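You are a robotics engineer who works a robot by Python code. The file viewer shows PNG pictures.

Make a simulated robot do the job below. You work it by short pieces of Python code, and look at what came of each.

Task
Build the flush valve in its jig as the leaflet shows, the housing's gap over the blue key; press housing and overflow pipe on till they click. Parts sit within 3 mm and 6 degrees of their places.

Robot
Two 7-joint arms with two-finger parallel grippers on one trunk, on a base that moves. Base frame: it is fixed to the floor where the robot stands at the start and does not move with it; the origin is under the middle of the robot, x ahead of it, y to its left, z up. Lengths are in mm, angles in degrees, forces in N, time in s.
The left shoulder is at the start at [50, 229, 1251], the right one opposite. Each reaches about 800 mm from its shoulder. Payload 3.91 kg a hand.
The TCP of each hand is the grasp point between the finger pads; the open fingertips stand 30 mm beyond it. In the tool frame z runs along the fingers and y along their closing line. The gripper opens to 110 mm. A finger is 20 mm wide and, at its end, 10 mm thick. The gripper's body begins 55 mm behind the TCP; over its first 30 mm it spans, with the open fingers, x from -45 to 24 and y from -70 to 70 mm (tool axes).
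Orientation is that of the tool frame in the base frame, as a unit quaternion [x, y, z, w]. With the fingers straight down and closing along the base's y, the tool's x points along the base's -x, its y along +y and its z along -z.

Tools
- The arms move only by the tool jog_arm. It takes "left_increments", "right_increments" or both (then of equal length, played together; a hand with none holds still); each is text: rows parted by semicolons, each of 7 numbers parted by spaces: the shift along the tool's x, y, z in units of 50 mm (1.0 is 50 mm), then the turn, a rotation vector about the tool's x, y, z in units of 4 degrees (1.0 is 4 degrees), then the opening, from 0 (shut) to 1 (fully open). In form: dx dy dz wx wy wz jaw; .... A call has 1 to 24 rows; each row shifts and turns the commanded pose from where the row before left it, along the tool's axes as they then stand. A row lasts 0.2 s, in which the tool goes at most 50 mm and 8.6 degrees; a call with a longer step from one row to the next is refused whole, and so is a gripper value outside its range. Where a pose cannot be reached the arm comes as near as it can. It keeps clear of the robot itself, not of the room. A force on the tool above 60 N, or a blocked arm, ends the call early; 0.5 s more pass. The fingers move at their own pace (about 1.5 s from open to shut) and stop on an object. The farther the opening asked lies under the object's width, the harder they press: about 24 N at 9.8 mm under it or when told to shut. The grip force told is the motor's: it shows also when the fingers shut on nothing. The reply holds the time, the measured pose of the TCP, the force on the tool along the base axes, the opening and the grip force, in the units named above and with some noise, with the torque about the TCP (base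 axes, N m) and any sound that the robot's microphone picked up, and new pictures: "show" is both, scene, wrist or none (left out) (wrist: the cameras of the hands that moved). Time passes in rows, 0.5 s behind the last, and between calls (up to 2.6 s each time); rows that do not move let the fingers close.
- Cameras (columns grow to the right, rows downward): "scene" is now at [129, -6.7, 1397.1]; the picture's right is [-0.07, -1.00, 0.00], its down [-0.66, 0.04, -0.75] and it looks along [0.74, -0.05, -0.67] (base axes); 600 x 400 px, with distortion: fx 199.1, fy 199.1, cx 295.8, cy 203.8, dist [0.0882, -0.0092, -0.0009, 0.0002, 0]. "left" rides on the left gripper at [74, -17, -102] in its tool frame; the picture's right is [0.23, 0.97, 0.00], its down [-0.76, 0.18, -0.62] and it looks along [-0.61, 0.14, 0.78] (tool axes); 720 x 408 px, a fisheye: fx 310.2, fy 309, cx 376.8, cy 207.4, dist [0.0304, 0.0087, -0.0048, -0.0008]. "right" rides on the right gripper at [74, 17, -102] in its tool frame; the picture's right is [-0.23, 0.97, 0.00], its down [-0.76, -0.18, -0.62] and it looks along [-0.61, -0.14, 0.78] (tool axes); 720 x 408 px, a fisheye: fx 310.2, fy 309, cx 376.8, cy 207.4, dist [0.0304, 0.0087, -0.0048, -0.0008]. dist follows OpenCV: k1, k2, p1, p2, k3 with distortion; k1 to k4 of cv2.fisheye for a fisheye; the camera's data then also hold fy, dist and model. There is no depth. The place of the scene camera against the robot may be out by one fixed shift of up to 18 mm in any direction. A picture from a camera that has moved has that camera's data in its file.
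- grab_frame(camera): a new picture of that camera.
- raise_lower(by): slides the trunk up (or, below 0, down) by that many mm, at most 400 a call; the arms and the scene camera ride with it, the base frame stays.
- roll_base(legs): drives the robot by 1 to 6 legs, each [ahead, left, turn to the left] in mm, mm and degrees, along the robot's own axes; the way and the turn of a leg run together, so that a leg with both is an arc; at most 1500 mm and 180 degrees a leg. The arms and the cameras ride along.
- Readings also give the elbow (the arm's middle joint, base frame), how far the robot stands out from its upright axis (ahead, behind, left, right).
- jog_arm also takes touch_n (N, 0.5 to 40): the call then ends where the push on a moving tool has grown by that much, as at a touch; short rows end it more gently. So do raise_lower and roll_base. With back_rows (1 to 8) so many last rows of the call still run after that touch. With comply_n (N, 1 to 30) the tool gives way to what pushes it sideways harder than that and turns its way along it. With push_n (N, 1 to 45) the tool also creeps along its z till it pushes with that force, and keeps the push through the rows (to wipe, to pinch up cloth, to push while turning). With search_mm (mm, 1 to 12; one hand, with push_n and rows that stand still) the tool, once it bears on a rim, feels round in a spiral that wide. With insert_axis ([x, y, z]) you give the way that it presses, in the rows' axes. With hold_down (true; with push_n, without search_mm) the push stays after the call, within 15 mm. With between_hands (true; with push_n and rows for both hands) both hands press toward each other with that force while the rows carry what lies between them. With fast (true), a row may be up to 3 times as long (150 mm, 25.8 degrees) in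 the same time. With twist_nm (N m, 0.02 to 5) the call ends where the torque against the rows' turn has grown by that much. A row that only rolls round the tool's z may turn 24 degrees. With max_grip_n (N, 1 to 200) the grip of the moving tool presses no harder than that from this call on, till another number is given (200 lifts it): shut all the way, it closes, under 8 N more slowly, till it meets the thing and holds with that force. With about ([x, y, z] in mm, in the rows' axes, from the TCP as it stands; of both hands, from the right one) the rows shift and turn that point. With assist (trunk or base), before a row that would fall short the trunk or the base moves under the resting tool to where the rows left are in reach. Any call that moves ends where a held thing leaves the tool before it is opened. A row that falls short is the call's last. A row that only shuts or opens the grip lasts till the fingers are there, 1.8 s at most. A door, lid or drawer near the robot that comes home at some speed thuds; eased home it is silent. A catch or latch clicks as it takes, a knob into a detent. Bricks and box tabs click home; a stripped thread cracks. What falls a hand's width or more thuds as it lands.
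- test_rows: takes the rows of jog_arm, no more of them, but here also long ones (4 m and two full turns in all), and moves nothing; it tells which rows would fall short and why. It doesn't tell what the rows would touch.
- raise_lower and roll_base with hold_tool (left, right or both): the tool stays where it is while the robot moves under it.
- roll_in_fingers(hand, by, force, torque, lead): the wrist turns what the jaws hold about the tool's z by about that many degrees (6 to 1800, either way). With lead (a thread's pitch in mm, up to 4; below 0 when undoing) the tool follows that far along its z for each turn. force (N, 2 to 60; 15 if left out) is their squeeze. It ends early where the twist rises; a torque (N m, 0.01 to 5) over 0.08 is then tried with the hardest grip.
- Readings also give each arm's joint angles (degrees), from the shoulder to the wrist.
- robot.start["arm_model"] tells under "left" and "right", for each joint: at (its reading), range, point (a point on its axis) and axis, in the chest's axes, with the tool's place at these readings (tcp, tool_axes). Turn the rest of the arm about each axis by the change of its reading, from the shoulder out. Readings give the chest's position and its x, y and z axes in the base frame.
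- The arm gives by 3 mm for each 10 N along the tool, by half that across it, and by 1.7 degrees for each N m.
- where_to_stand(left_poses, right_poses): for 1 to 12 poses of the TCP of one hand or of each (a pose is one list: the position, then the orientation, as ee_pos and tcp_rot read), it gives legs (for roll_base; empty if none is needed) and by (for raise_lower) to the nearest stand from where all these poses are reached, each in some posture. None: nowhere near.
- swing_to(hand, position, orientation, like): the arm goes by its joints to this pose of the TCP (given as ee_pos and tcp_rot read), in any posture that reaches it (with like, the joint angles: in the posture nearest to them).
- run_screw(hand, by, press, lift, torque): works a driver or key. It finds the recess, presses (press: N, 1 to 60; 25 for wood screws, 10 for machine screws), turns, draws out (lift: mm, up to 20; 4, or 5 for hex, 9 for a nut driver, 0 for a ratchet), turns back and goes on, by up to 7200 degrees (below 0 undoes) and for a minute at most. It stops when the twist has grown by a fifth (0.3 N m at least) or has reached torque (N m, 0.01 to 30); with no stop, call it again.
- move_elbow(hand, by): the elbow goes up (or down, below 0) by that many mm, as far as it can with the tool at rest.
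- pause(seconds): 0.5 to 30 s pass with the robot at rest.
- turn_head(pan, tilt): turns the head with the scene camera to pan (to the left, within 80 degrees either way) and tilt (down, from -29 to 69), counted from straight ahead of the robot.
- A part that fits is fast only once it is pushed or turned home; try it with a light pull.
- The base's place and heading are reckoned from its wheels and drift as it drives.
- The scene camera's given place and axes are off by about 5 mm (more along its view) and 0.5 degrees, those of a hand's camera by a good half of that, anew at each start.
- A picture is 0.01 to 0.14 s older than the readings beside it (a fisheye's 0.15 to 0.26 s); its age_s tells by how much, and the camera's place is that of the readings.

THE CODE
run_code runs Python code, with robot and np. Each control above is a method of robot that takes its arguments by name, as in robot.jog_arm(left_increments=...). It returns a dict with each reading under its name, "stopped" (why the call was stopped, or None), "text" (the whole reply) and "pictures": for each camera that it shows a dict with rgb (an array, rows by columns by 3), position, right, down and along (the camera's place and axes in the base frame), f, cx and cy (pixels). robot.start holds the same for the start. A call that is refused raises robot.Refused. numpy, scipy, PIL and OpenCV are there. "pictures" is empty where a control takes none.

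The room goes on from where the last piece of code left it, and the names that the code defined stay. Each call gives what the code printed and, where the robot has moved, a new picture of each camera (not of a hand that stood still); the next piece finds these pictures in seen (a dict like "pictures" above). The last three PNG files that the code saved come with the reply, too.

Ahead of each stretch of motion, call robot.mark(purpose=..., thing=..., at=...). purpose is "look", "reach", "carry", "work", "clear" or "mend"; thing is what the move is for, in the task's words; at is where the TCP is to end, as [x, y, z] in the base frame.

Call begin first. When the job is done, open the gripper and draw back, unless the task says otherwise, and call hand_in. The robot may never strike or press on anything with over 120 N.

Request:
begin()

```text
The code runs in /workdir/runs/start0.
time_s: 0.0
left_ee_pos: [423.2, 129.8, 1130.5]
left_tcp_rot: [0.0, 1.0, 0.0, -0.001]
left_ft_force: [-0.2, 0.2, 0.0]
left_ft_torque: [-0.02, -0.02, -0.02]
left_gripper_width: 110.0
left_finger_force: 0.0
left_joint angles: [96.5, 37.9, -85.1, 107.9, -82.4, 96.8, -109.3]
left_elbow: [305.3, 405.6, 1281.0]
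right_ee_pos: [303.0, -179.5, 1179.8]
right_tcp_rot: [0.0, 1.0, 0.0, 0.0]
right_ft_force: [0.7, -0.5, 0.5]
right_ft_torque: [-0.03, -0.01, 0.01]
right_gripper_width: 109.9
right_finger_force: 0.0
right_joint angles: [93.0, 51.4, -65.8, 132.2, -70.0, 108.0, -95.5]
right_elbow: [256.4, -460.0, 1271.5]
trunk travel left (down, up): [-471.0, 32.0]
robot x, y, heading: [1.4, -0.7, 0.1]
stands out: [467.0, 295.0, 464.0, 527.0]
chest position: [0.1, -0.1, 1251.3]
chest axes: [[1.0, 0.0, 0.0], [0.0, 1.0, 0.0], [0.0, 0.0, 1.0]]
head pan, tilt: [-3.9, 41.7]
at 0 s; pictures: scene, right, left
```

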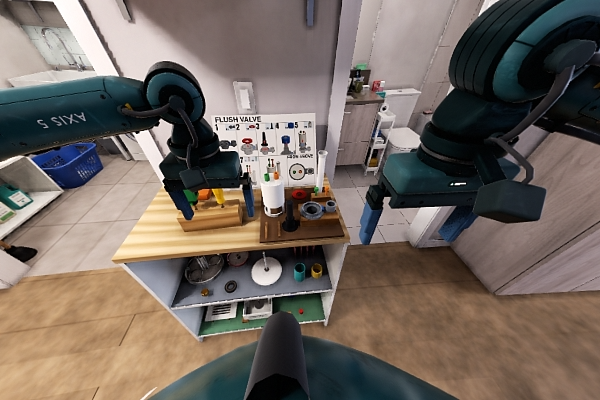

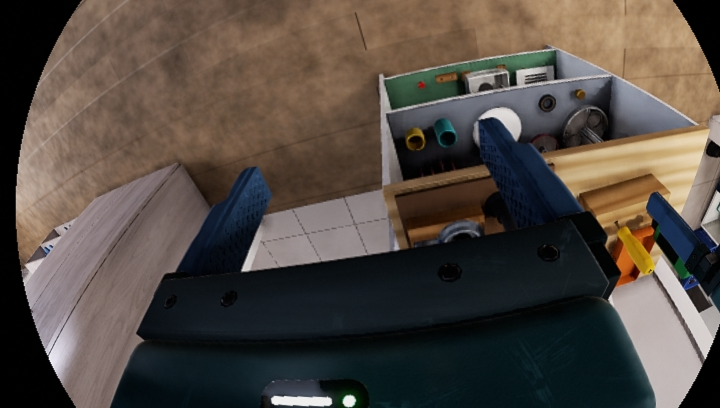

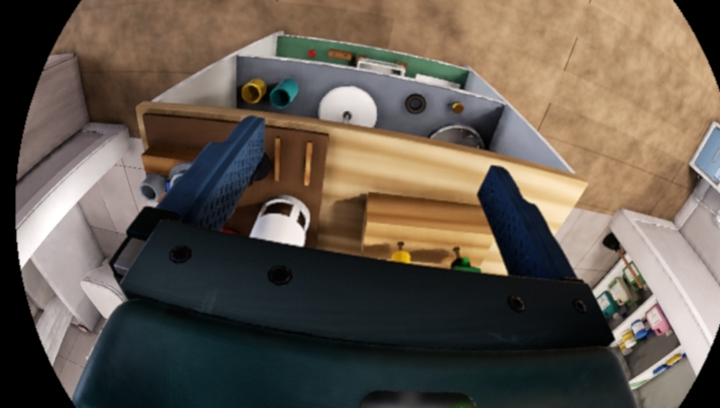

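```python
from PIL import Image
import cv2, json
S=robot.start
print(S.keys())
for k,v in S['pictures'].items():
    print(k,{a:(b if a!='rgb' else b.shape) for a,b in v.items()})
print(S['arm_model'])
def crop(p,x0,y0,x1,y1,s,name):
    im=Image.fromarray(p['rgb'][y0:y1,x0:x1]); im=im.resize((int((x1-x0)*s),int((y1-y0)*s)),Image.LANCZOS); im.save(name)
crop(S['pictures']['scene'],200,105,360,255,7,'a.png')
```

```text
dict_keys(['stopped', 'text', 'time_s', 'left_ee_pos', 'left_tcp_rot', 'left_ft_force', 'left_ft_torque', 'left_gripper_width', 'left_finger_force', 'left_joint angles', 'left_elbow', 'right_ee_pos', 'right_tcp_rot', 'right_ft_force', 'right_ft_torque', 'right_gripper_width', 'right_finger_force', 'right_joint angles', 'right_elbow', 'trunk travel left (down, up)', 'robot x, y, heading', 'stands out', 'chest position', 'chest axes', 'head pan, tilt', 'pictures', 'arm_model'])
scene {'position': array([ 129. ,   -6.7, 1397.1]), 'right': array([-0.0674, -0.9977,  0.    ]), 'down': array([-0.6636,  0.0448, -0.7467]), 'along': array([ 0.745 , -0.0503, -0.6651]), 'f': 199.1, 'cx': 295.8, 'cy': 203.8, 'fy': 199.1, 'dist': array([ 0.0882, -0.0092, -0.0009,  0.0002,  0.    ]), 'model': 'radial', 'age_s': 0.028, 'rgb': (400, 600, 3)}
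right {'position': array([ 228.2, -162.4, 1281.5]), 'right': array([ 0.2274,  0.9739, -0.0013]), 'down': array([ 0.7616, -0.177 ,  0.6234]), 'along': array([ 0.6069, -0.1427, -0.7819]), 'f': 310.2, 'cx': 376.8, 'cy': 207.4, 'fy': 309.0, 'dist': array([ 0.0304,  0.0087, -0.0048, -0.0008]), 'model': 'fisheye', 'age_s': 0.218, 'rgb': (408, 720, 3)}
left {'position': array([ 350. ,  111.8, 1233.2]), 'right': array([-2.277e-01,  9.737e-01, -8.000e-04]), 'down': array([0.7608, 0.1784, 0.6239]), 'along': array([ 0.6077,  0.1415, -0.7815]), 'f': 310.2, 'cx': 376.8, 'cy': 207.4, 'fy': 309.0, 'dist': array([ 0.0304,  0.0087, -0.0048, -0.0008]), 'model': 'fisheye', 'age_s': 0.239, 'rgb': (408, 720, 3)}
{'left': {'at': [96.5, 37.93, -85.12, 107.89, -82.39, 96.81, -109.34], 'range': [[-66.0, 170.0], [-23.0, 147.0], [-147.0, 147.0], [2.0, 144.0], [-164.0, 164.0], [-115.0, 115.0], [-172.0, 172.0]], 'point': [[50.0, 164.6, 0.0], [50.0, 229.0, 0.0], [122.9, 286.2, 8.3], [304.9, 403.8, 30.7], [355.1, 320.8, 44.8], [422.3, 129.7, 69.1], [422.3, 129.7, 14.1]], 'axis': [[0.0, -1.0, 0.0], [-0.1131, 0.0, 0.9936], [-0.7837, -0.6147, -0.0892], [0.1647, -0.0671, -0.9841], [-0.3293, 0.9367, -0.119], [0.9434, 0.3317, 0.0008], [-0.0008, 0.0001, 1.0]], 'slides': [False, False, False, False, False, False, False], 'tcp': [422.5, 129.7, -120.9], 'tool_axes': [[-1.0, -0.0006, -0.0008], [-0.0006, 1.0, -0.0001], [0.0008, -0.0001, -1.0]]}, 'right': {'at': [93.04, 51.37, -65.79, 132.22, -70.0, 108.01, -95.54], 'range': [[-66.0, 170.0], [-23.0, 147.0], [-147.0, 147.0], [2.0, 144.0], [-164.0, 164.0], [-115.0, 115.0], [-172.0, 172.0]], 'point': [[50.0, -164.6, 0.0], [50.0, -229.0, 0.0], [108.0, -301.7, 3.1], [257.0, -459.8, 19.2], [284.4, -372.8, 55.4], [303.1, -179.7, 118.4], [303.1, -179.7, 63.4]], 'axis': [[0.0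, -1.0, 0.0], [0.0531, 0.0, -0.9986], [0.6234, -0.7812, 0.0331], [-0.3683, -0.256, 0.8938], [0.0919, 0.9466, 0.309], [-0.9953, 0.0965, 0.0002], [-0.0002, -0.0001, -1.0]], 'slides': [False, False, False, False, False, False, False], 'tcp': [303.1, -179.7, -71.6], 'tool_axes': [[-1.0, 0.0, 0.0002], [0.0, 1.0, -0.0001], [-0.0002, -0.0001, -1.0]]}}
at 0 s; pictures: a.png
```

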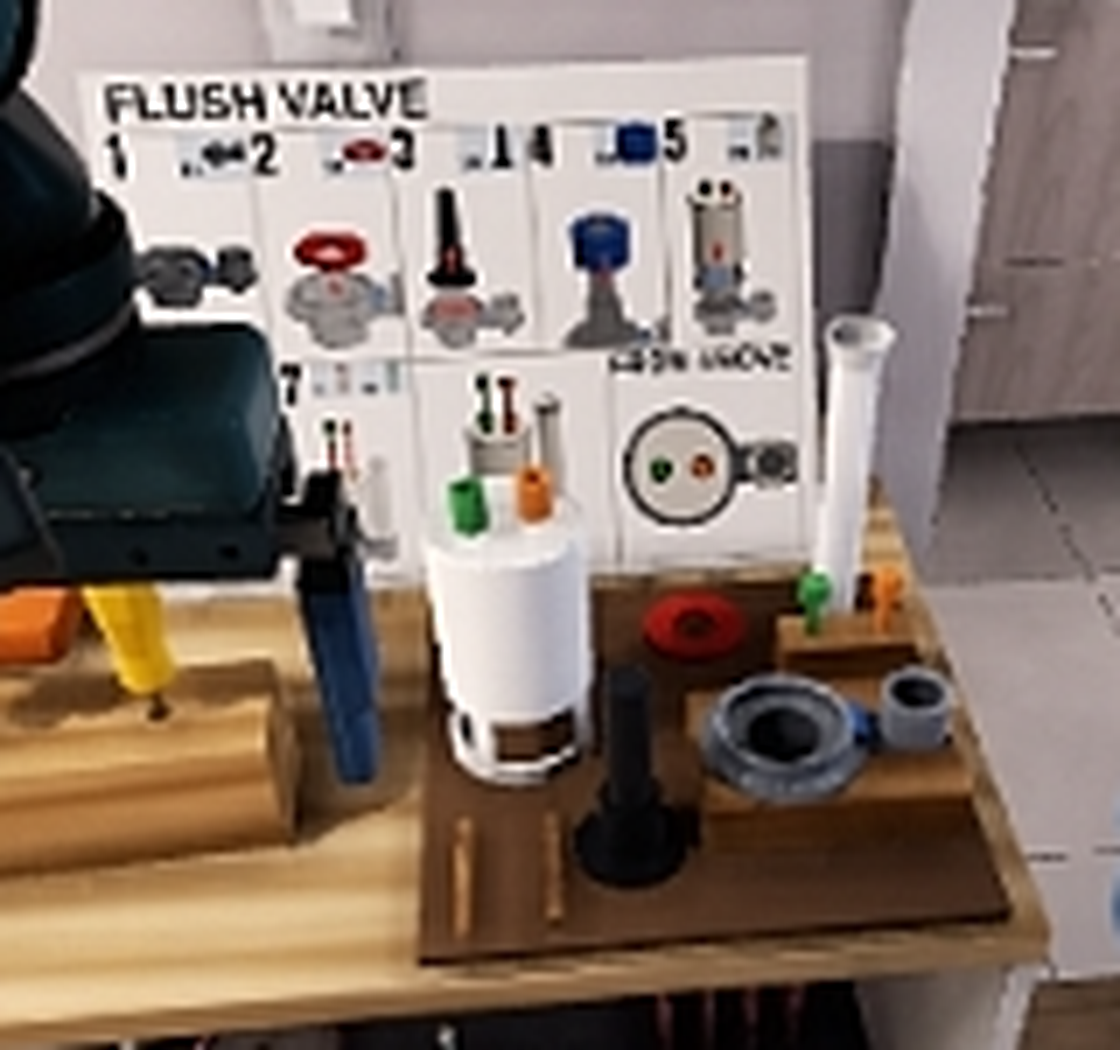

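```python
from scipy.spatial.transform import Rotation as Rot
from scipy.optimize import least_squares
def Kof(p): return np.array([[p['f'],0,p['cx']],[0,p['fy'],p['cy']],[0,0,1.]])
def Rof(p):
    R=np.array([p['right'],p['down'],p['along']],float).T
    u,s,vt=np.linalg.svd(R); return u@vt
def ray(p,u,v):
    pt=np.array([[[u,v]]],float)
    if p['model']=='fisheye': n=cv2.fisheye.undistortPoints(pt,Kof(p),np.array(p['dist'],float))[0,0]
    else: n=cv2.undistortPointsIter(pt,Kof(p),np.array(p['dist'],float),None,None,(3,100,1e-9))[0,0]
    d=Rof(p)@np.array([n[0],n[1],1.]); return d/np.linalg.norm(d)
def proj(p,P):
    P=np.atleast_2d(np.array(P,float)); c=(P-p['position'])@Rof(p)
    if p['model']=='fisheye':
        r=np.hypot(c[:,0],c[:,1]); th=np.arctan2(r,c[:,2]); k=p['dist']
        td=th*(1+k[0]*th**2+k[1]*th**4+k[2]*th**6+k[3]*th**8); s=td/np.maximum(r,1e-9)
        return np.c_[p['f']*c[:,0]*s+p['cx'],p['fy']*c[:,1]*s+p['cy']]
    return cv2.projectPoints(c.reshape(-1,1,3),np.zeros(3),np.zeros(3),Kof(p),np.array(p['dist'],float))[0].reshape(-1,2)
def onz(p,u,v,z):
    d=ray(p,u,v); o=p['position']; return o+d*(z-o[2])/d[2]
def tri(*obs):
    A=np.zeros((3,3));b=np.zeros(3)
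    for p,u,v in obs:
        d=ray(p,u,v);M=np.eye(3)-np.outer(d,d);A+=M;b+=M@p['position']
    X=np.linalg.solve(A,b)
    e=[np.linalg.norm(np.cross(X-p['position'],ray(p,u,v))) for p,u,v in obs]
    return X.round(1),np.round(e,1)
def grab(cam,n=6):
    ps=[robot.grab_frame(camera=cam)['pictures'][cam] for i in range(n)]
    p=dict(ps[-1]); p['rgb']=np.mean([q['rgb'].astype(float) for q in ps],0).round().astype(np.uint8)
    for k in ['position','right','down','along']: p[k]=np.mean([q[k] for q in ps],0)
    return p
np.set_printoptions(suppress=True,precision=3,linewidth=150)
s0=grab('scene',4);l0=grab('left',3);r0=grab('right',3)
crop(s0,200,105,360,255,7,'a.png')
crop(l0,120,90,400,270,4,'b.png')
crop(r0,370,140,650,320,4,'c.png')
print(tri((s0,350,240),(l0,138,102),(r0,384,187)))
print(tri((s0,112,261),(l0,588,180)))
print(tri((s0,260,242),(l0,328,134)))
```

```text
(array([ 534.7, -219. ,  847. ]), array([9.6, 1.8, 8.3]))
(array([488.1, 468.6, 897.5]), array([0.6, 0.6]))
(array([528.9,  85. , 878.4]), array([5.8, 5.8]))
at 0 s; pictures: a.png, b.png, c.png
```

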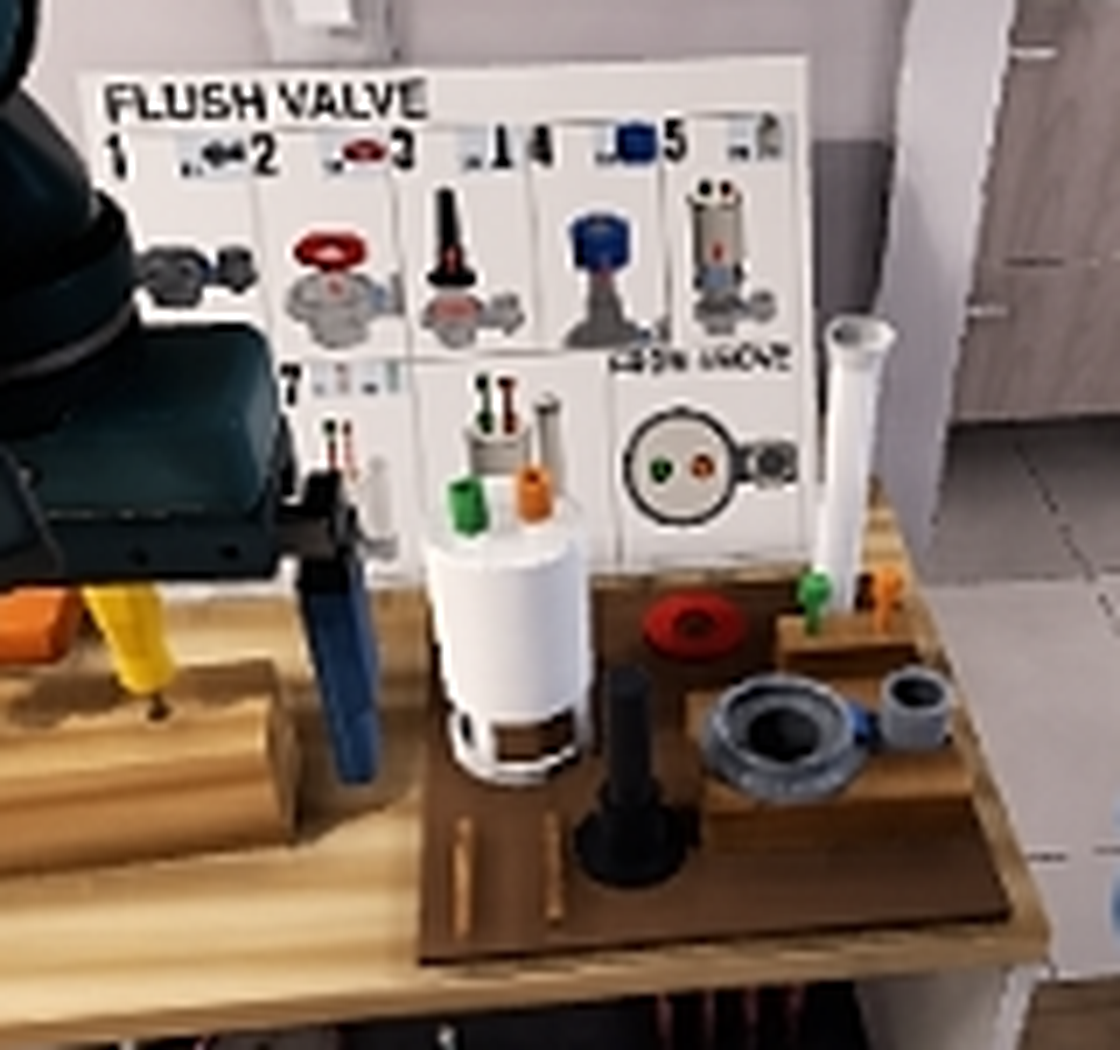

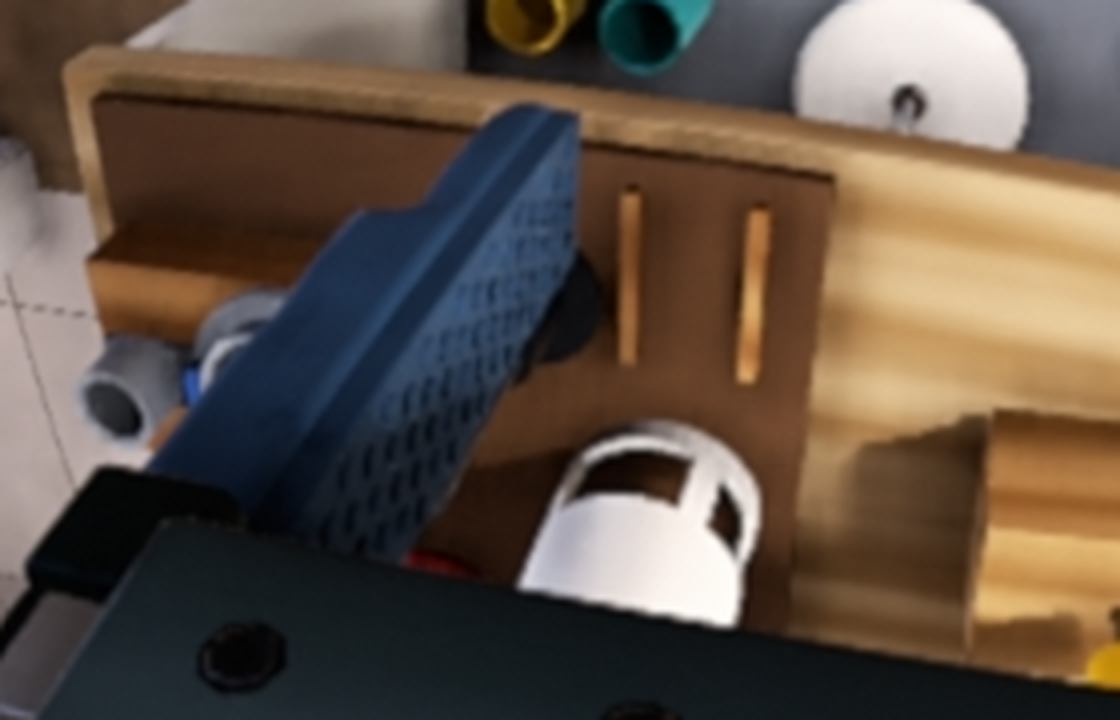

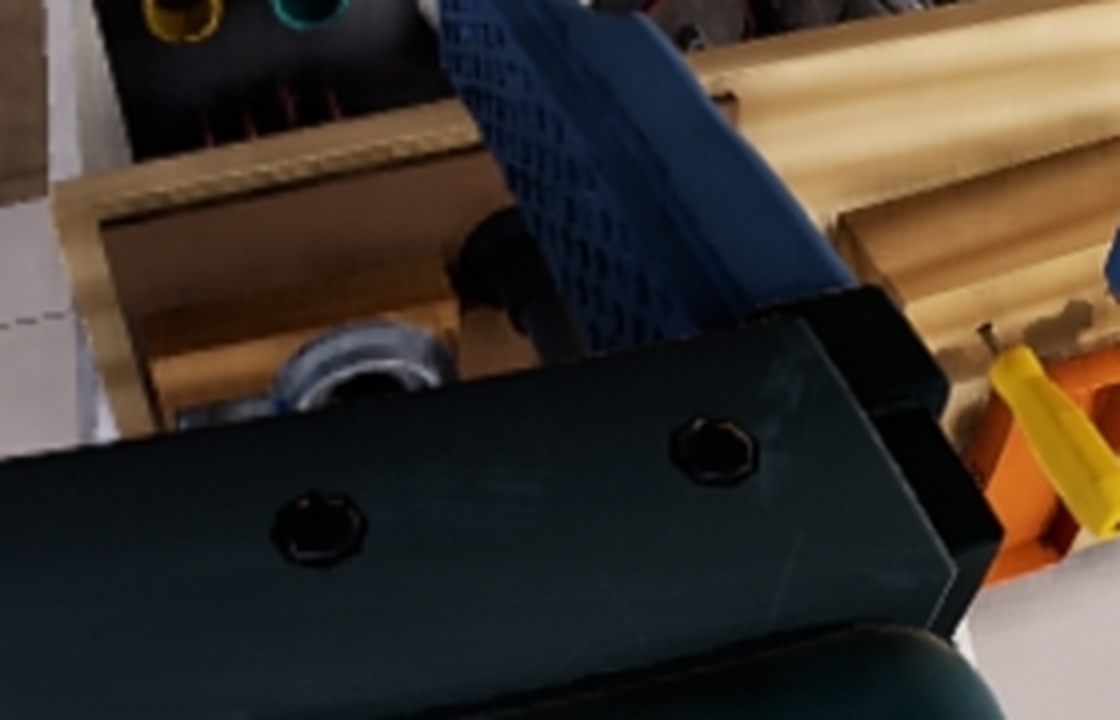

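```python
def C(x0,y0,s): return lambda a,b:(x0+a/s-.5,y0+b/s-.5)
cs,cl,cr=C(200,105,7),C(120,90,4),C(370,140,4)
print(tri((l0,*cl(95,100)),(r0,*cr(101,226))))
print(tri((l0,*cl(95,100)),(r0,*cr(101,226)),(s0,*cs(1010,912))))
print(tri((l0,*cl(836,181)),(r0,*cr(737,96))))
print(tri((l0,*cl(836,181)),(r0,*cr(737,96)),(s0,*cs(419,960))))
print('jig corner',tri((l0,*cl(88,261)),(r0,*cr(150,364)),(s0,*cs(975,790))))
print('socket',tri((l0,*cl(112,405)),(s0,*cs(916,690))))
for n,(a,b,z) in dict(seal=(695,625,860),stem=(632,845,860),hous=(520,735,855),base=(783,725,900),pipe=(835,620,855),leafL=(300,590,850),leafR=(820,555,850)).items(): print(n,onz(s0,*cs(a,b),z))
```

```text
(array([ 549.7, -206. ,  848.9]), array([2.8, 2.8]))
(array([ 550.2, -202.3,  856.9]), array([1.6, 8.3, 9.8]))
(array([541.3,  88.3, 844.9]), array([0.6, 0.6]))
(array([540.7,  86.5, 855.7]), array([4.2, 6.6, 9.9]))
jig corner (array([ 602.8, -192.7,  889.3]), array([2.9, 6.7, 9.4]))
socket (array([ 632.6, -159.4,  936.2]), array([5.7, 5.7]))
seal [794.3  -64.49 860.  ]
stem [615.921 -17.786 860.   ]
hous [708.207  41.604 855.   ]
base [658.495 -99.581 900.   ]
pipe [ 799.467 -152.189  855.   ]
leafL [858.762 184.002 850.   ]
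leafR [ 874.752 -154.116  850.   ]
at 0 s; pictures: none, as the robot has not moved
```

```python
q=[0,1,0,0]
poses=[[794,-65,880]+q,[616,-18,950]+q,[708,42,980]+q,[660,-100,1200]+q,[800,-152,1050]+q,[650,-170,1200]+q,[790,45,900]+q,[790,45,1120]+q]
r=robot.where_to_stand(right_poses=poses); print(r)
for z in (950,1000,1050): print(z,onz(s0,*cs(505,530),z),onz(s0,*cs(860,330),z),onz(s0,*cs(628,680),z))
print(onz(s0,326,326,0),onz(s0,200,340,0))
```

```text
{'stopped': None, 'text': 'legs: [[225.0, 0.0, 0.0], [0.0, 0.0, 30.0]]\nby: 0.0', 'legs': [[225.0, 0.0, 0.0], [0.0, 0.0, 30.0]], 'by': 0.0, 'pictures': {}}
950 [773.439  43.772 950.   ] [ 991.225 -190.789  950.   ] [642.381 -18.815 950.   ]
1000 [ 701.37    38.128 1000.   ] [ 894.801 -170.202 1000.   ] [ 584.969  -17.46  1000.   ]
1050 [ 629.301   32.483 1050.   ] [ 798.376 -149.615 1050.   ] [ 527.556  -16.105 1050.   ]
[ 556.708 -221.119    0.   ] [545.769 522.029   0.   ]
at 0 s; pictures: scene
```

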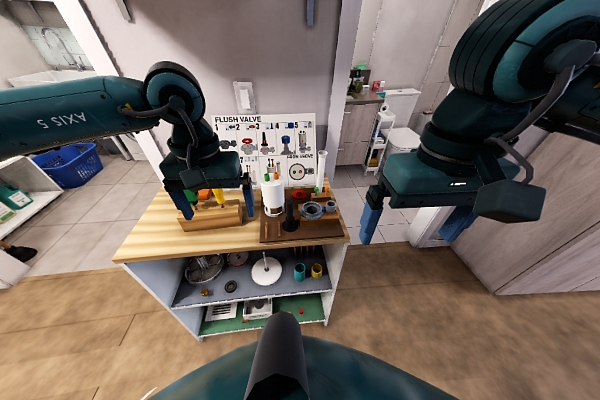

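```python
for u in (150,250,350,450,550,650): print(u,onz(r0,u,0,0),onz(r0,u,0,300))
AM=robot.start['arm_model']
def fk(side,q):
    m=AM[side]; R=np.eye(3); t=np.zeros(3); pts=[]
    for i in range(7):
        a=np.array(m['axis'][i]); a/=np.linalg.norm(a); p=np.array(m['point'][i])
        pts.append(R@p+t)
        Ri=Rot.from_rotvec(a*np.radians(q[i]-m['at'][i])).as_matrix()
        t=R@(p-Ri@p)+t; R=R@Ri
    return R@np.array(m['tcp'])+t, R@np.array(m['tool_axes']).T, np.array(pts)
def ik(side,P,R,chest,q0=None):
    m=AM[side]; lo,hi=np.array(m['range']).T; q0=np.array(m['at'] if q0 is None else q0)
    def f(q):
        p,r,_=fk(side,q); return np.r_[p+chest-P,Rot.from_matrix(r.T@R).as_rotvec()*200,(q-q0)*0.005]
    s=least_squares(f,np.clip(q0,lo+2.1,hi-2.1),bounds=(lo+2,hi-2)); return s.x.round(0),round(np.linalg.norm(s.fun[:6]),1)
def Rd(yaw=0,pitch=0):
    # fingers down; yaw about base z; pitch>0 leans the fingers toward the heading (away from the camera)
    return Rot.from_euler('z',yaw,degrees=True).as_matrix()@Rot.from_euler('y',-pitch,degrees=True).as_matrix()@np.diag([-1.,1,-1])
for chest in ([220,60,1251],[220,100,1200],[250,100,1200]):
    print(chest)
    for P in poses:
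        print(P[:3],ik('right',np.array(P[:3]),Rd(),np.array(chest)))
```

```text
150 [ -116.845 -1087.9       0.   ] [ -36.07 -871.24  300.  ]
250 [  90.745 -643.805    0.   ] [ 122.923 -531.107  300.   ]
350 [ 217.501 -265.843    0.   ] [ 220.006 -241.627  300.   ]
450 [293.599 108.401   0.   ] [278.289  45.006 300.   ]
550 [328.118 535.579   0.   ] [304.727 372.182 300.   ]
650 [ 312.843 1109.014    0.   ] [293.028 811.375 300.   ]
[220, 60, 1251]
[794, -65, 880] (array([  71.,   15.,  -91.,   53., -101.,   75., -141.]), np.float64(0.0))
[616, -18, 950] (array([  72.,   30.,  -90.,  107., -108.,   86., -102.]), np.float64(0.0))
[708, 42, 980] (array([  79.,   14.,  -89.,   80., -101.,   87., -114.]), np.float64(0.0))
[660, -100, 1200] (array([  95.,   38.,  -71.,  101.,  -81.,  111., -115.]), np.float64(0.0))
[800, -152, 1050] (array([  85.,   31.,  -84.,   67.,  -95.,   92., -144.]), np.float64(0.0))
[650, -170, 1200] (array([  94.,   49.,  -69.,  105.,  -81.,  112., -123.]), np.float64(0.0))
[790, 45, 900] (array([  74.,   -1.,  -92.,   41., -100.,   77., -136.]), np.float64(0.0))
[790, 45, 1120] (array([  94.,    3.,  -84.,   52.,  -91.,   97., -131.]), np.float64(0.0))
[220, 100, 1200]
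[794, -65, 880] (array([  75.,   24.,  -89.,   62., -100.,   80., -141.]), np.float64(0.0))
[616, -18, 950] (array([  76.,   38.,  -85.,  113., -102.,   91., -105.]), np.float64(0.0))
[708, 42, 980] (array([  83.,   21.,  -85.,   87.,  -97.,   92., -115.]), np.float64(0.0))
[660, -100, 1200] (array([ 105.,   43.,  -75.,   97.,  -75.,  113., -121.]), np.float64(0.0))
[800, -152, 1050] (array([  90.,   35.,  -82.,   67.,  -94.,   98., -149.]), np.float64(0.0))
[650, -170, 1200] (array([ 109.,   54.,  -80.,   99.,  -74.,  113., -130.]), np.float64(0.0))
[790, 45, 900] (array([  78.,    9.,  -90.,   55.,  -99.,   82., -133.]), np.float64(0.0))
[790, 45, 1120] (array([  98.,    9.,  -81.,   55.,  -89.,  102., -133.]), np.float64(0.0))
[250, 100, 1200]
[794, -65, 880] (array([  74.,   29.,  -88.,   73., -101.,   80., -135.]), np.float64(0.0))
[616, -18, 950] (array([  75.,   39.,  -85.,  120., -103.,   92., -100.]), np.float64(0.0))
[708, 42, 980] (array([  82.,   23.,  -85.,   95.,  -97.,   92., -109.]), np.float64(0.0))
[660, -100, 1200] (array([ 106.,   46.,  -74.,  104.,  -72.,  113., -116.]), np.float64(0.0))
[800, -152, 1050] (array([  88.,   40.,  -80.,   77.,  -93.,   98., -143.]), np.float64(0.0))
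[650, -170, 1200] (array([ 110.,   57.,  -79.,  106.,  -71.,  113., -126.]), np.float64(0.0))
[790, 45, 900] (array([  77.,   14.,  -90.,   67., -101.,   83., -126.]), np.float64(0.0))
[790, 45, 1120] (array([  97.,   13.,  -80.,   67.,  -88.,  103., -126.]), np.float64(0.0))
at 0 s; pictures: none, as the robot has not moved
```

```python
print(tri((r0,*cr(985,330)),(l0,400,243),(s0,*cs(158,712))))
d=ray(r0,*cr(1105,530)); 
for y in (180,200,220,240): print(r0['position']+d*(y-r0['position'][1])/d[1])
```

```text
(array([658.7, 216.3, 916.4]), array([5. , 4.3, 8.9]))
[ 626.139  180.    1056.645]
[ 649.383  200.    1043.511]
[ 672.627  220.    1030.377]
[ 695.871  240.    1017.243]
at 0 s; pictures: none, as the robot has not moved
```

```python
robot.mark(purpose="reach",thing="flush valve parts on the bench",at=[513,-110,1180])
r=robot.roll_base(legs=[[210,70,0]]); print(r['text']); last=r
s1=grab('scene',3)
crop(s1,190,100,430,330,5,'a.png')
```

```text
time_s: 2.0
left_ee_pos: [630.6, 199.2, 1130.5]
left_tcp_rot: [0.0, 1.0, 0.0, -0.001]
left_ft_force: [0.2, -0.2, 0.4]
left_ft_torque: [-0.01, 0.0, 0.02]
left_gripper_width: 110.0
left_finger_force: 0.0
left_joint angles: [96.5, 37.9, -85.1, 107.9, -82.4, 96.8, -109.3]
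left_elbow: [512.1, 473.3, 1281.9]
right_ee_pos: [510.5, -109.8, 1179.8]
right_tcp_rot: [-0.001, 1.0, 0.0, 0.0]
right_ft_force: [0.2, 0.4, 0.2]
right_ft_torque: [-0.01, 0.03, 0.02]
right_gripper_width: 109.9
right_finger_force: 0.1
right_joint angles: [93.0, 51.4, -65.8, 132.2, -70.0, 108.0, -95.5]
right_elbow: [466.6, -391.8, 1271.5]
trunk travel left (down, up): [-471.0, 32.0]
robot x, y, heading: [207.5, 67.3, -0.2]
stands out: [468.0, 295.0, 464.0, 527.0]
chest position: [209.2, 69.6, 1251.1]
chest axes: [[1.0, 0.0018, -0.0007], [-0.0018, 1.0, -0.0001], [0.0007, 0.0001, 1.0]]
head pan, tilt: [-3.9, 41.7]
at 2 s; pictures: scene, right, left, a.png
```

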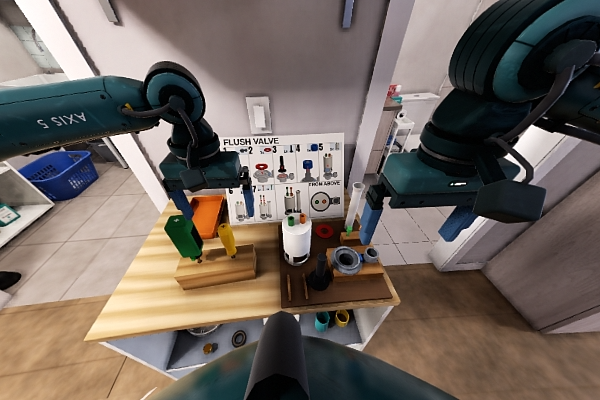

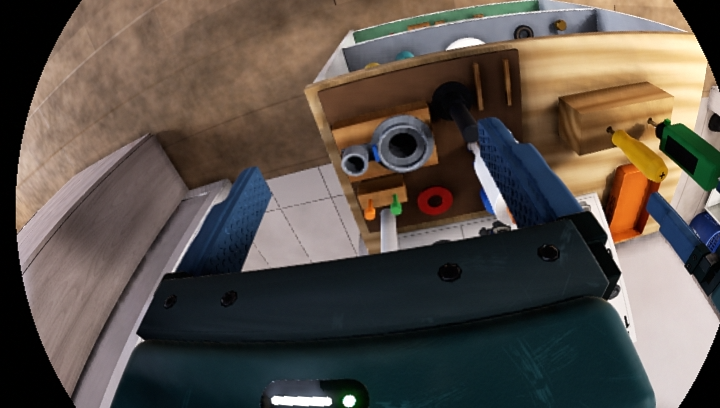

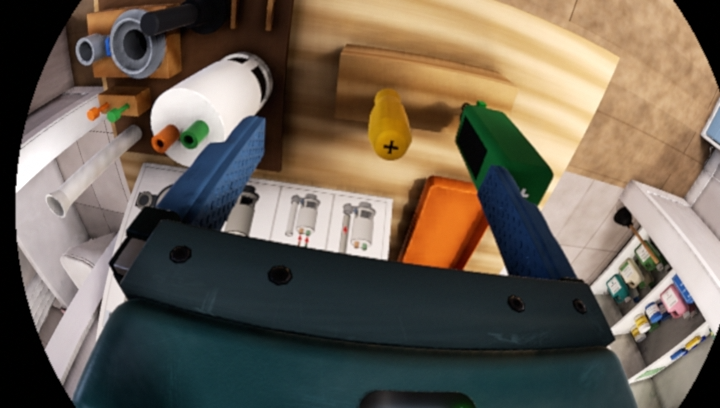

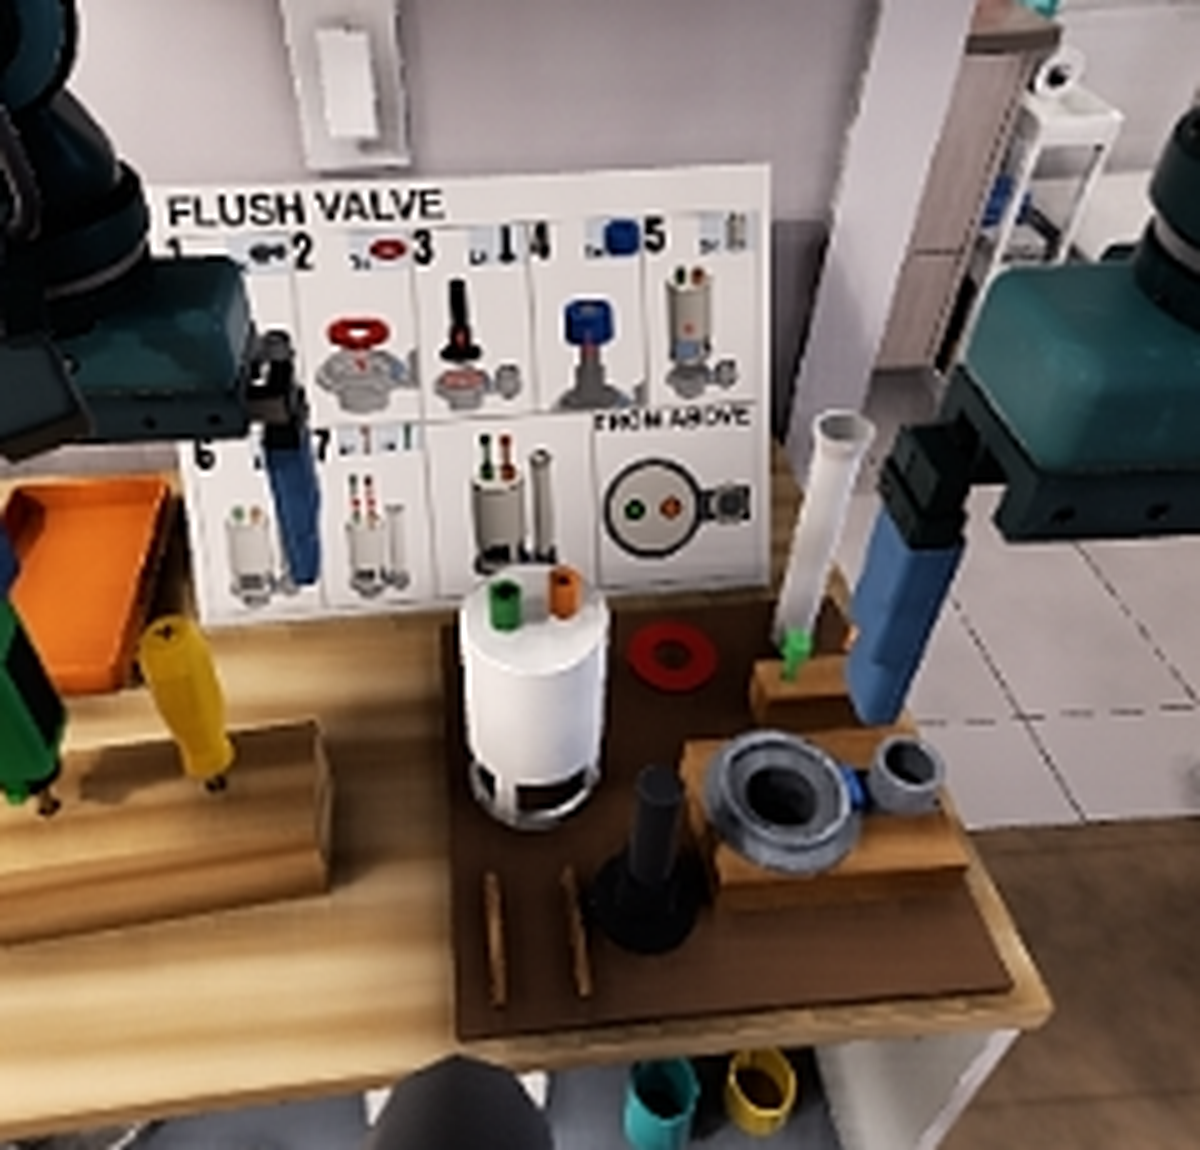

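```python
l1=grab('left',4);r1=grab('right',4)
crop(r1,310,50,530,260,5,'a.png')
crop(l1,30,0,300,230,4.5,'b.png')
im=Image.fromarray(l1['rgb'][160:270,120:400]).rotate(180).resize((1400,550),Image.LANCZOS); im.save('c.png')
print({k:v for k,v in r1.items() if k!='rgb'})
```

```text
{'position': array([ 437.6,  -92.4, 1281.5]), 'right': array([ 0.226,  0.974, -0.001]), 'down': array([ 0.763, -0.176,  0.622]), 'along': array([ 0.606, -0.141, -0.783]), 'f': 310.2, 'cx': 376.8, 'cy': 207.4, 'fy': 309.0, 'dist': array([ 0.03 ,  0.009, -0.005, -0.001]), 'model': 'fisheye', 'age_s': 0.207}
at 2 s; pictures: a.png, b.png, c.png
```

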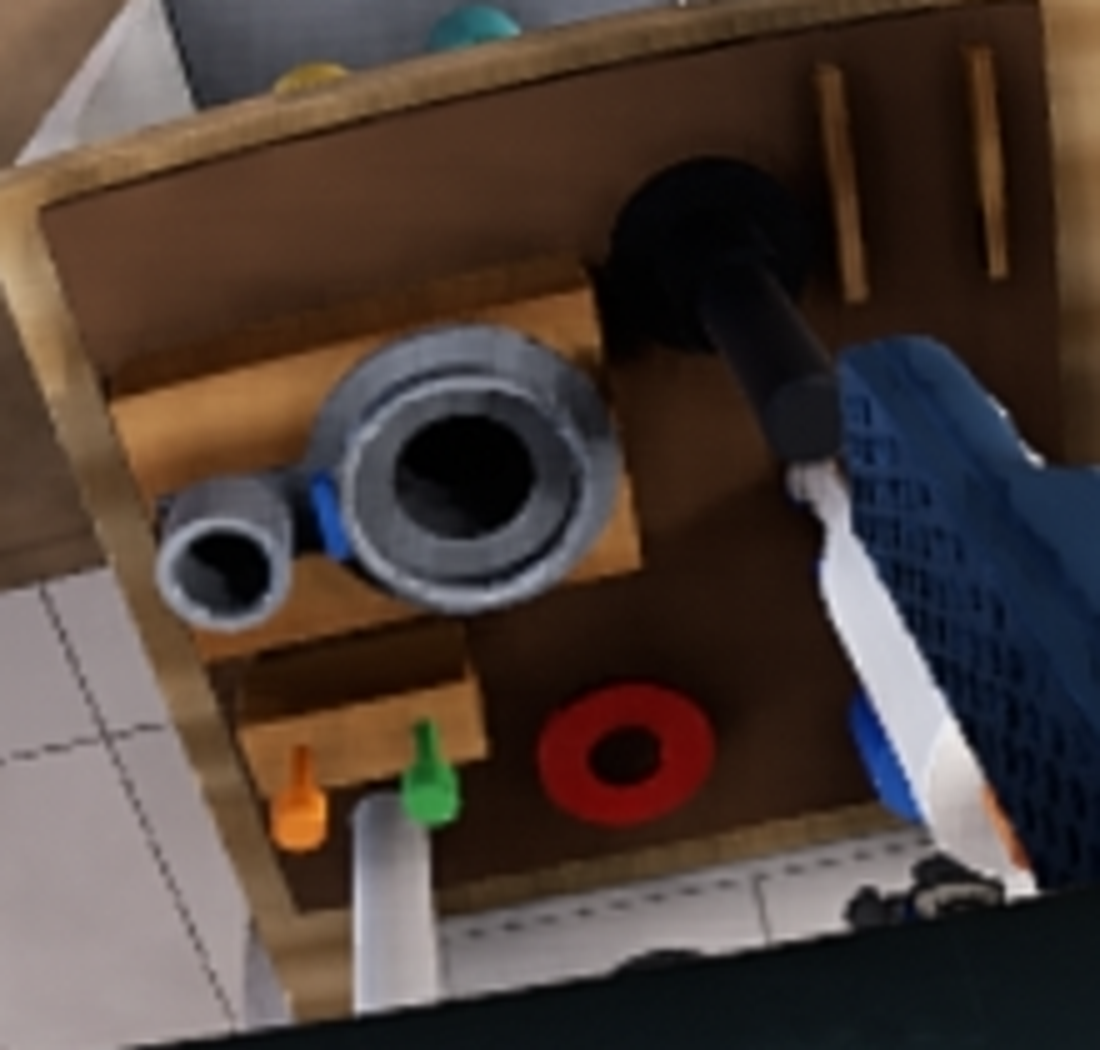

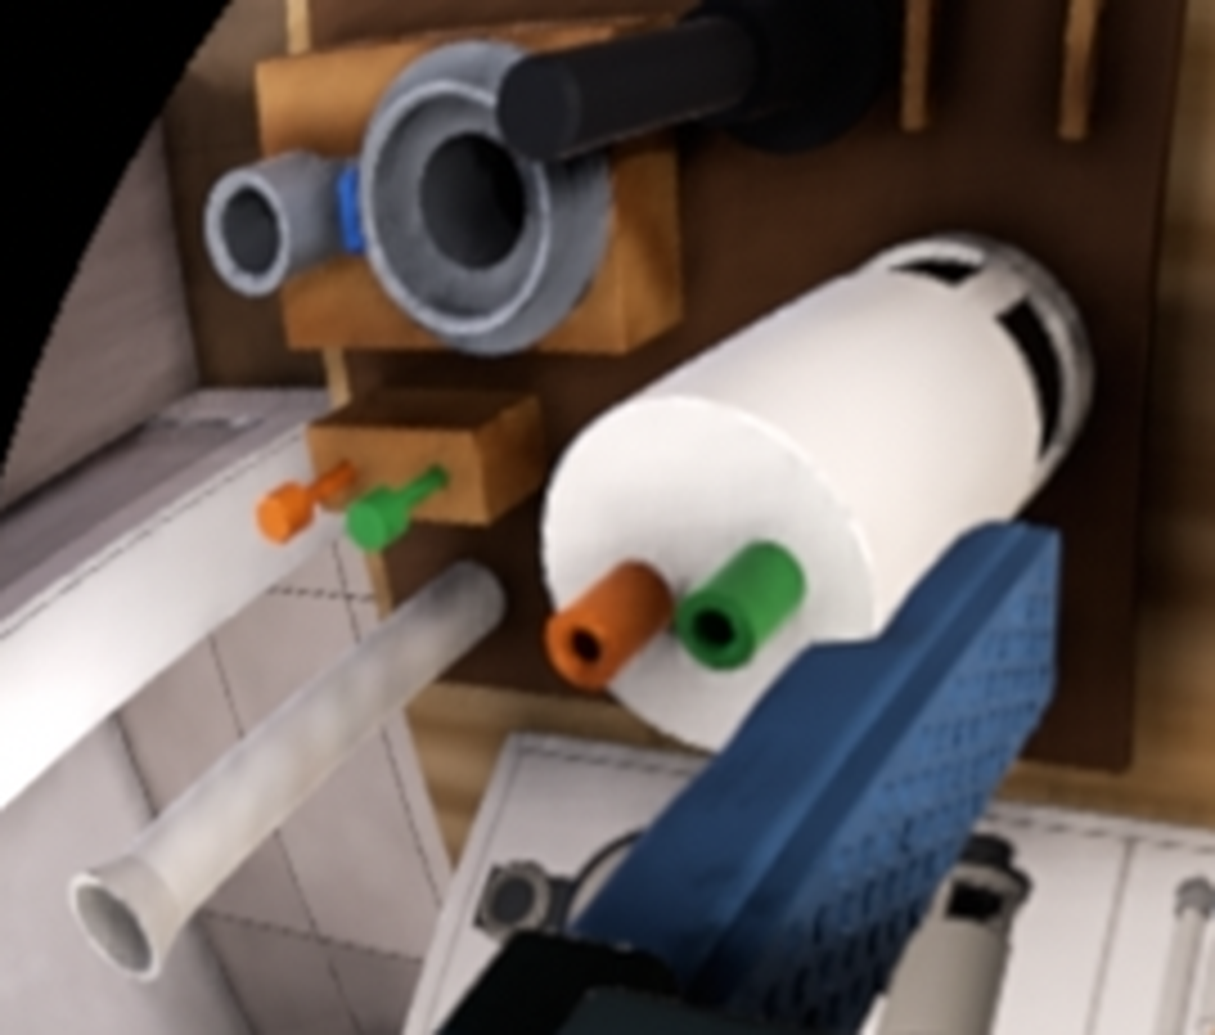

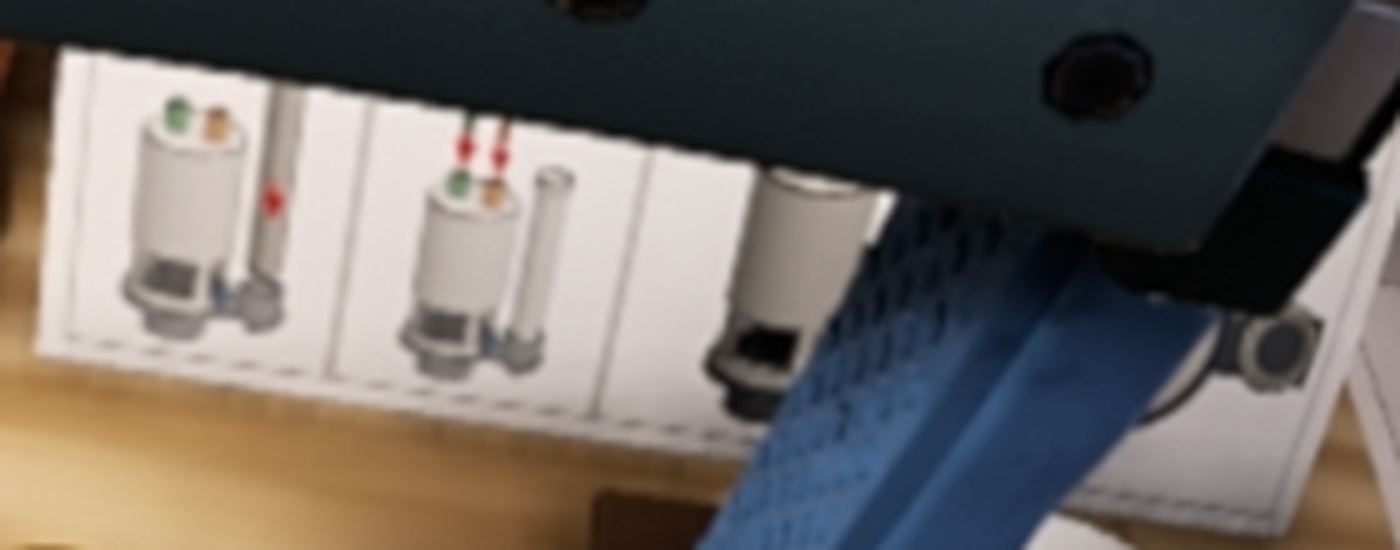

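```python
cr,cl,cs=C(310,50,5),C(30,0,4.5),C(190,100,5)
F=dict(socket=((222,573),(248,230),(910,765)),seat=((464,476),(471,200),(777,795)),ring=((465,487),(456,207),(777,788)),
 stemtop=((806,415),(538,107),(660,785)),orod=((299,829),(278,517),None),grod=((432,805),(369,526),(797,640)),
 jigNR=((109,403),(255,66),(968,862)),jigFL=((641,568),(620,352),(680,745)),jigFR=((203,662),(291,348),None),
 blkNR=((240,731),(307,427),None),blkNL=((472,678),(474,432),(760,698)),blkFL=((488,757),(489,523),(752,660)))
for k,(a,b,c) in F.items():
    X,e=tri((r1,*cr(*a)),(l1,*cl(*b)))
    print(k,X,e, None if c is None else (np.array(cs(*c))-proj(s1,X)[0]))
print('pipe top',tri((l1,*cl(115,925)),(s1,*cs(843,428))))
print('g sock',tri((l1,*cl(714,628)),(s1,*cs(505,590))))
print('o sock',tri((l1,*cl(585,646)),(s1,*cs(566,578))))
print('seal',onz(r1,*cr(626,753),852))
```

```text
socket [ 641.2 -172.1  917.3] [1.9 1.9] [-2.468 -4.427]
seat [ 638.7 -103.   893.9] [1.9 1.9] [-2.773 -5.058]
ring [ 639.1 -103.2  900.2] [2.1 2.1] [-3.181 -5.076]
stemtop [600.8 -21.7 967.2] [1.5 1.5] [-2.085 -6.003]
orod [ 729.  -171.9  923.7] [1.6 1.6] None
grod [ 728.2 -130.9  924.2] [1.5 1.5] [-1.674 -3.98 ]
jigNR [ 597.  -194.5  889.1] [2.6 2.6] [-2.922 -5.332]
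jigFL [682.8 -57.  887.7] [1.7 1.7] [-2.642 -3.745]
jigFR [ 688.3 -193.1  886. ] [2.2 2.2] None
blkNR [ 714.1 -188.1  889. ] [2. 2.] None
blkNL [ 710.6 -113.3  889.2] [2.2 2.2] [-2.993 -4.374]
blkFL [ 742.  -113.5  888.2] [1.6 1.6] [-2.136 -4.225]
pipe top (array([ 787. , -145.1, 1050.6]), array([4.3, 4.3]))
g sock (array([ 684.5,   55.4, 1035.4]), array([5.1, 5.1]))
o sock (array([ 695. ,   23.2, 1031.4]), array([4.8, 4.8]))
seal [776.991 -67.138 852.   ]
at 2 s; pictures: none, as the robot has not moved
```

```python
def gam(p,g=0.6):
    q=dict(p); q['rgb']=(255*(p['rgb']/255.)**g).astype(np.uint8); return q
crop(gam(s1),345,40,600,260,4.5,'a.png')
crop(gam(s1),130,50,270,230,6,'b.png')
c0=C(200,105,7)
print('leaf TR',tri((s0,*c0(807,57)),(s1,*cs(770,163))))
print('leaf TL',tri((s0,*c0(80,75)),(s1,*cs(148,187))))
print('leaf BR',tri((l1,*cl(512,735)),(s1,*cs(768,588))))
print('leaf BL',tri((l1,391,198),(s1,*cs(203,627))))
print('pipe top',tri((s0,*c0(860,330)),(s1,*cs(843,428))))
print('socket',tri((s0,*c0(916,690)),(s1,*cs(910,765))))
print('pipe foot',onz(l1,*cl(470,600),850),onz(r1,*cr(390,820),850))
print('float edge',onz(r1,*cr(848,715),850),onz(r1,*cr(920,822),890))
print('seal',onz(r1,*cr(538,765),852),onz(r1,*cr(715,742),852),onz(r1,*cr(590,760),852),onz(r1,*cr(663,750),852))
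```

```text
leaf TR (array([1010.7, -146. , 1116.8]), array([0.1, 0.1]))
leaf TL (array([ 995.4,  272.6, 1116.6]), array([1.2, 1.2]))
leaf BR (array([ 845.9, -146.2,  862.6]), array([2.5, 2.5]))
leaf BL (array([798.2, 253.3, 901.6]), array([3.9, 3.9]))
pipe top (array([ 794.5, -148.2, 1051.2]), array([1., 1.]))
socket (array([ 645.9, -163.5,  931.7]), array([0., 0.]))
pipe foot [ 796.189 -162.855  850.   ] [ 789.824 -154.532  850.   ]
float edge [779.445  13.699 850.   ] [799.615  28.73  890.   ]
seal [775.317 -98.391 852.   ] [779.203 -35.343 852.   ] [777.229 -80.057 852.   ] [778.604 -54.031 852.   ]
at 2 s; pictures: a.png, b.png
```

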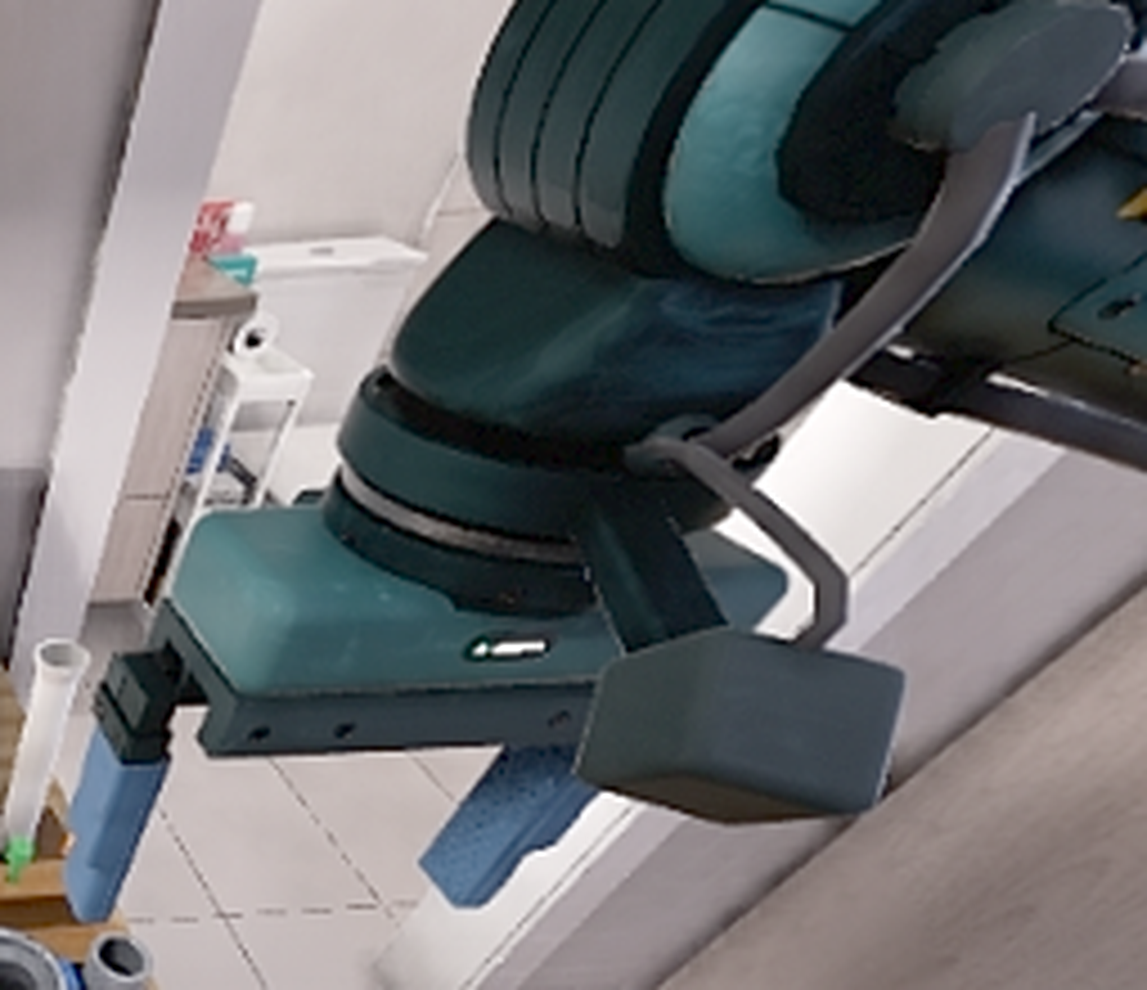

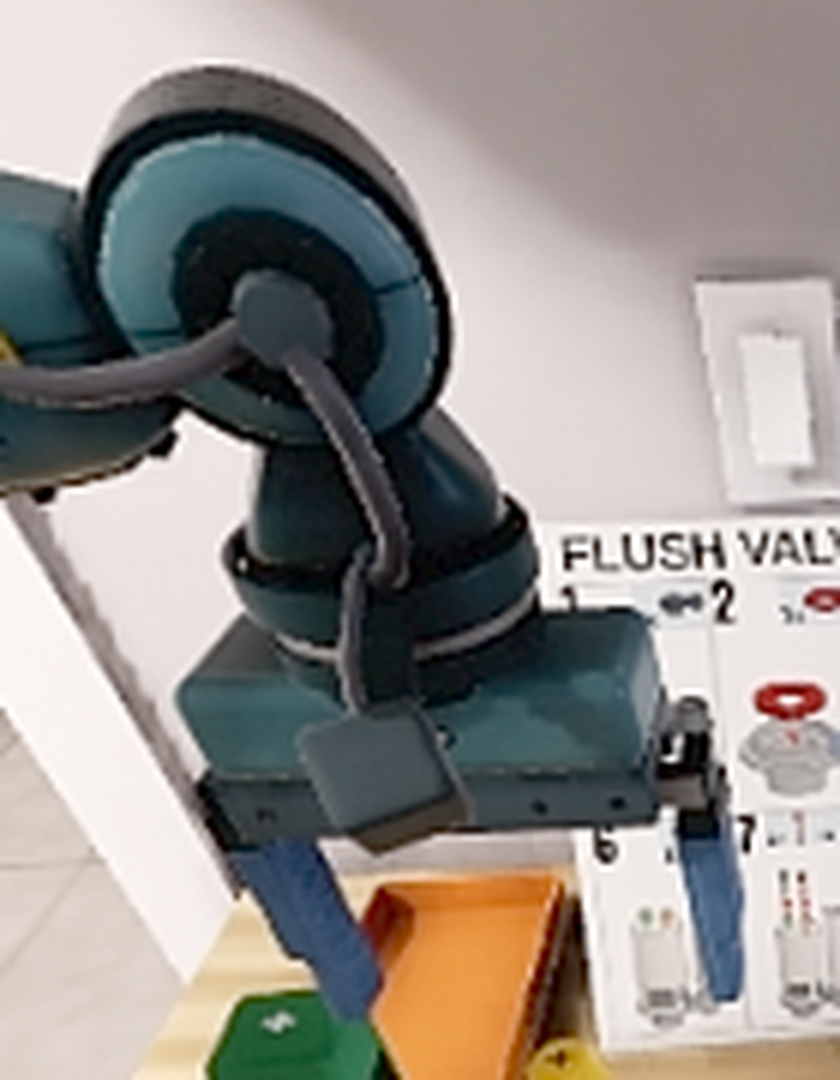

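```python
from scipy.spatial.transform import Slerp
def meas(r,side='right'): return np.array(r[side+'_ee_pos'],float),Rot.from_quat(r[side+'_tcp_rot']).as_matrix()
def state(side='right',n=5,cam=None):
    rs=[robot.grab_frame(camera=cam or side) for i in range(n)]
    return rs
rr=robot.grab_frame(camera='right'); print(rr.keys()); print(rr['text'])
```

```text
dict_keys(['stopped', 'text', 'taken', 'pictures'])
taken
at 2 s; pictures: none, as the robot has not moved
```

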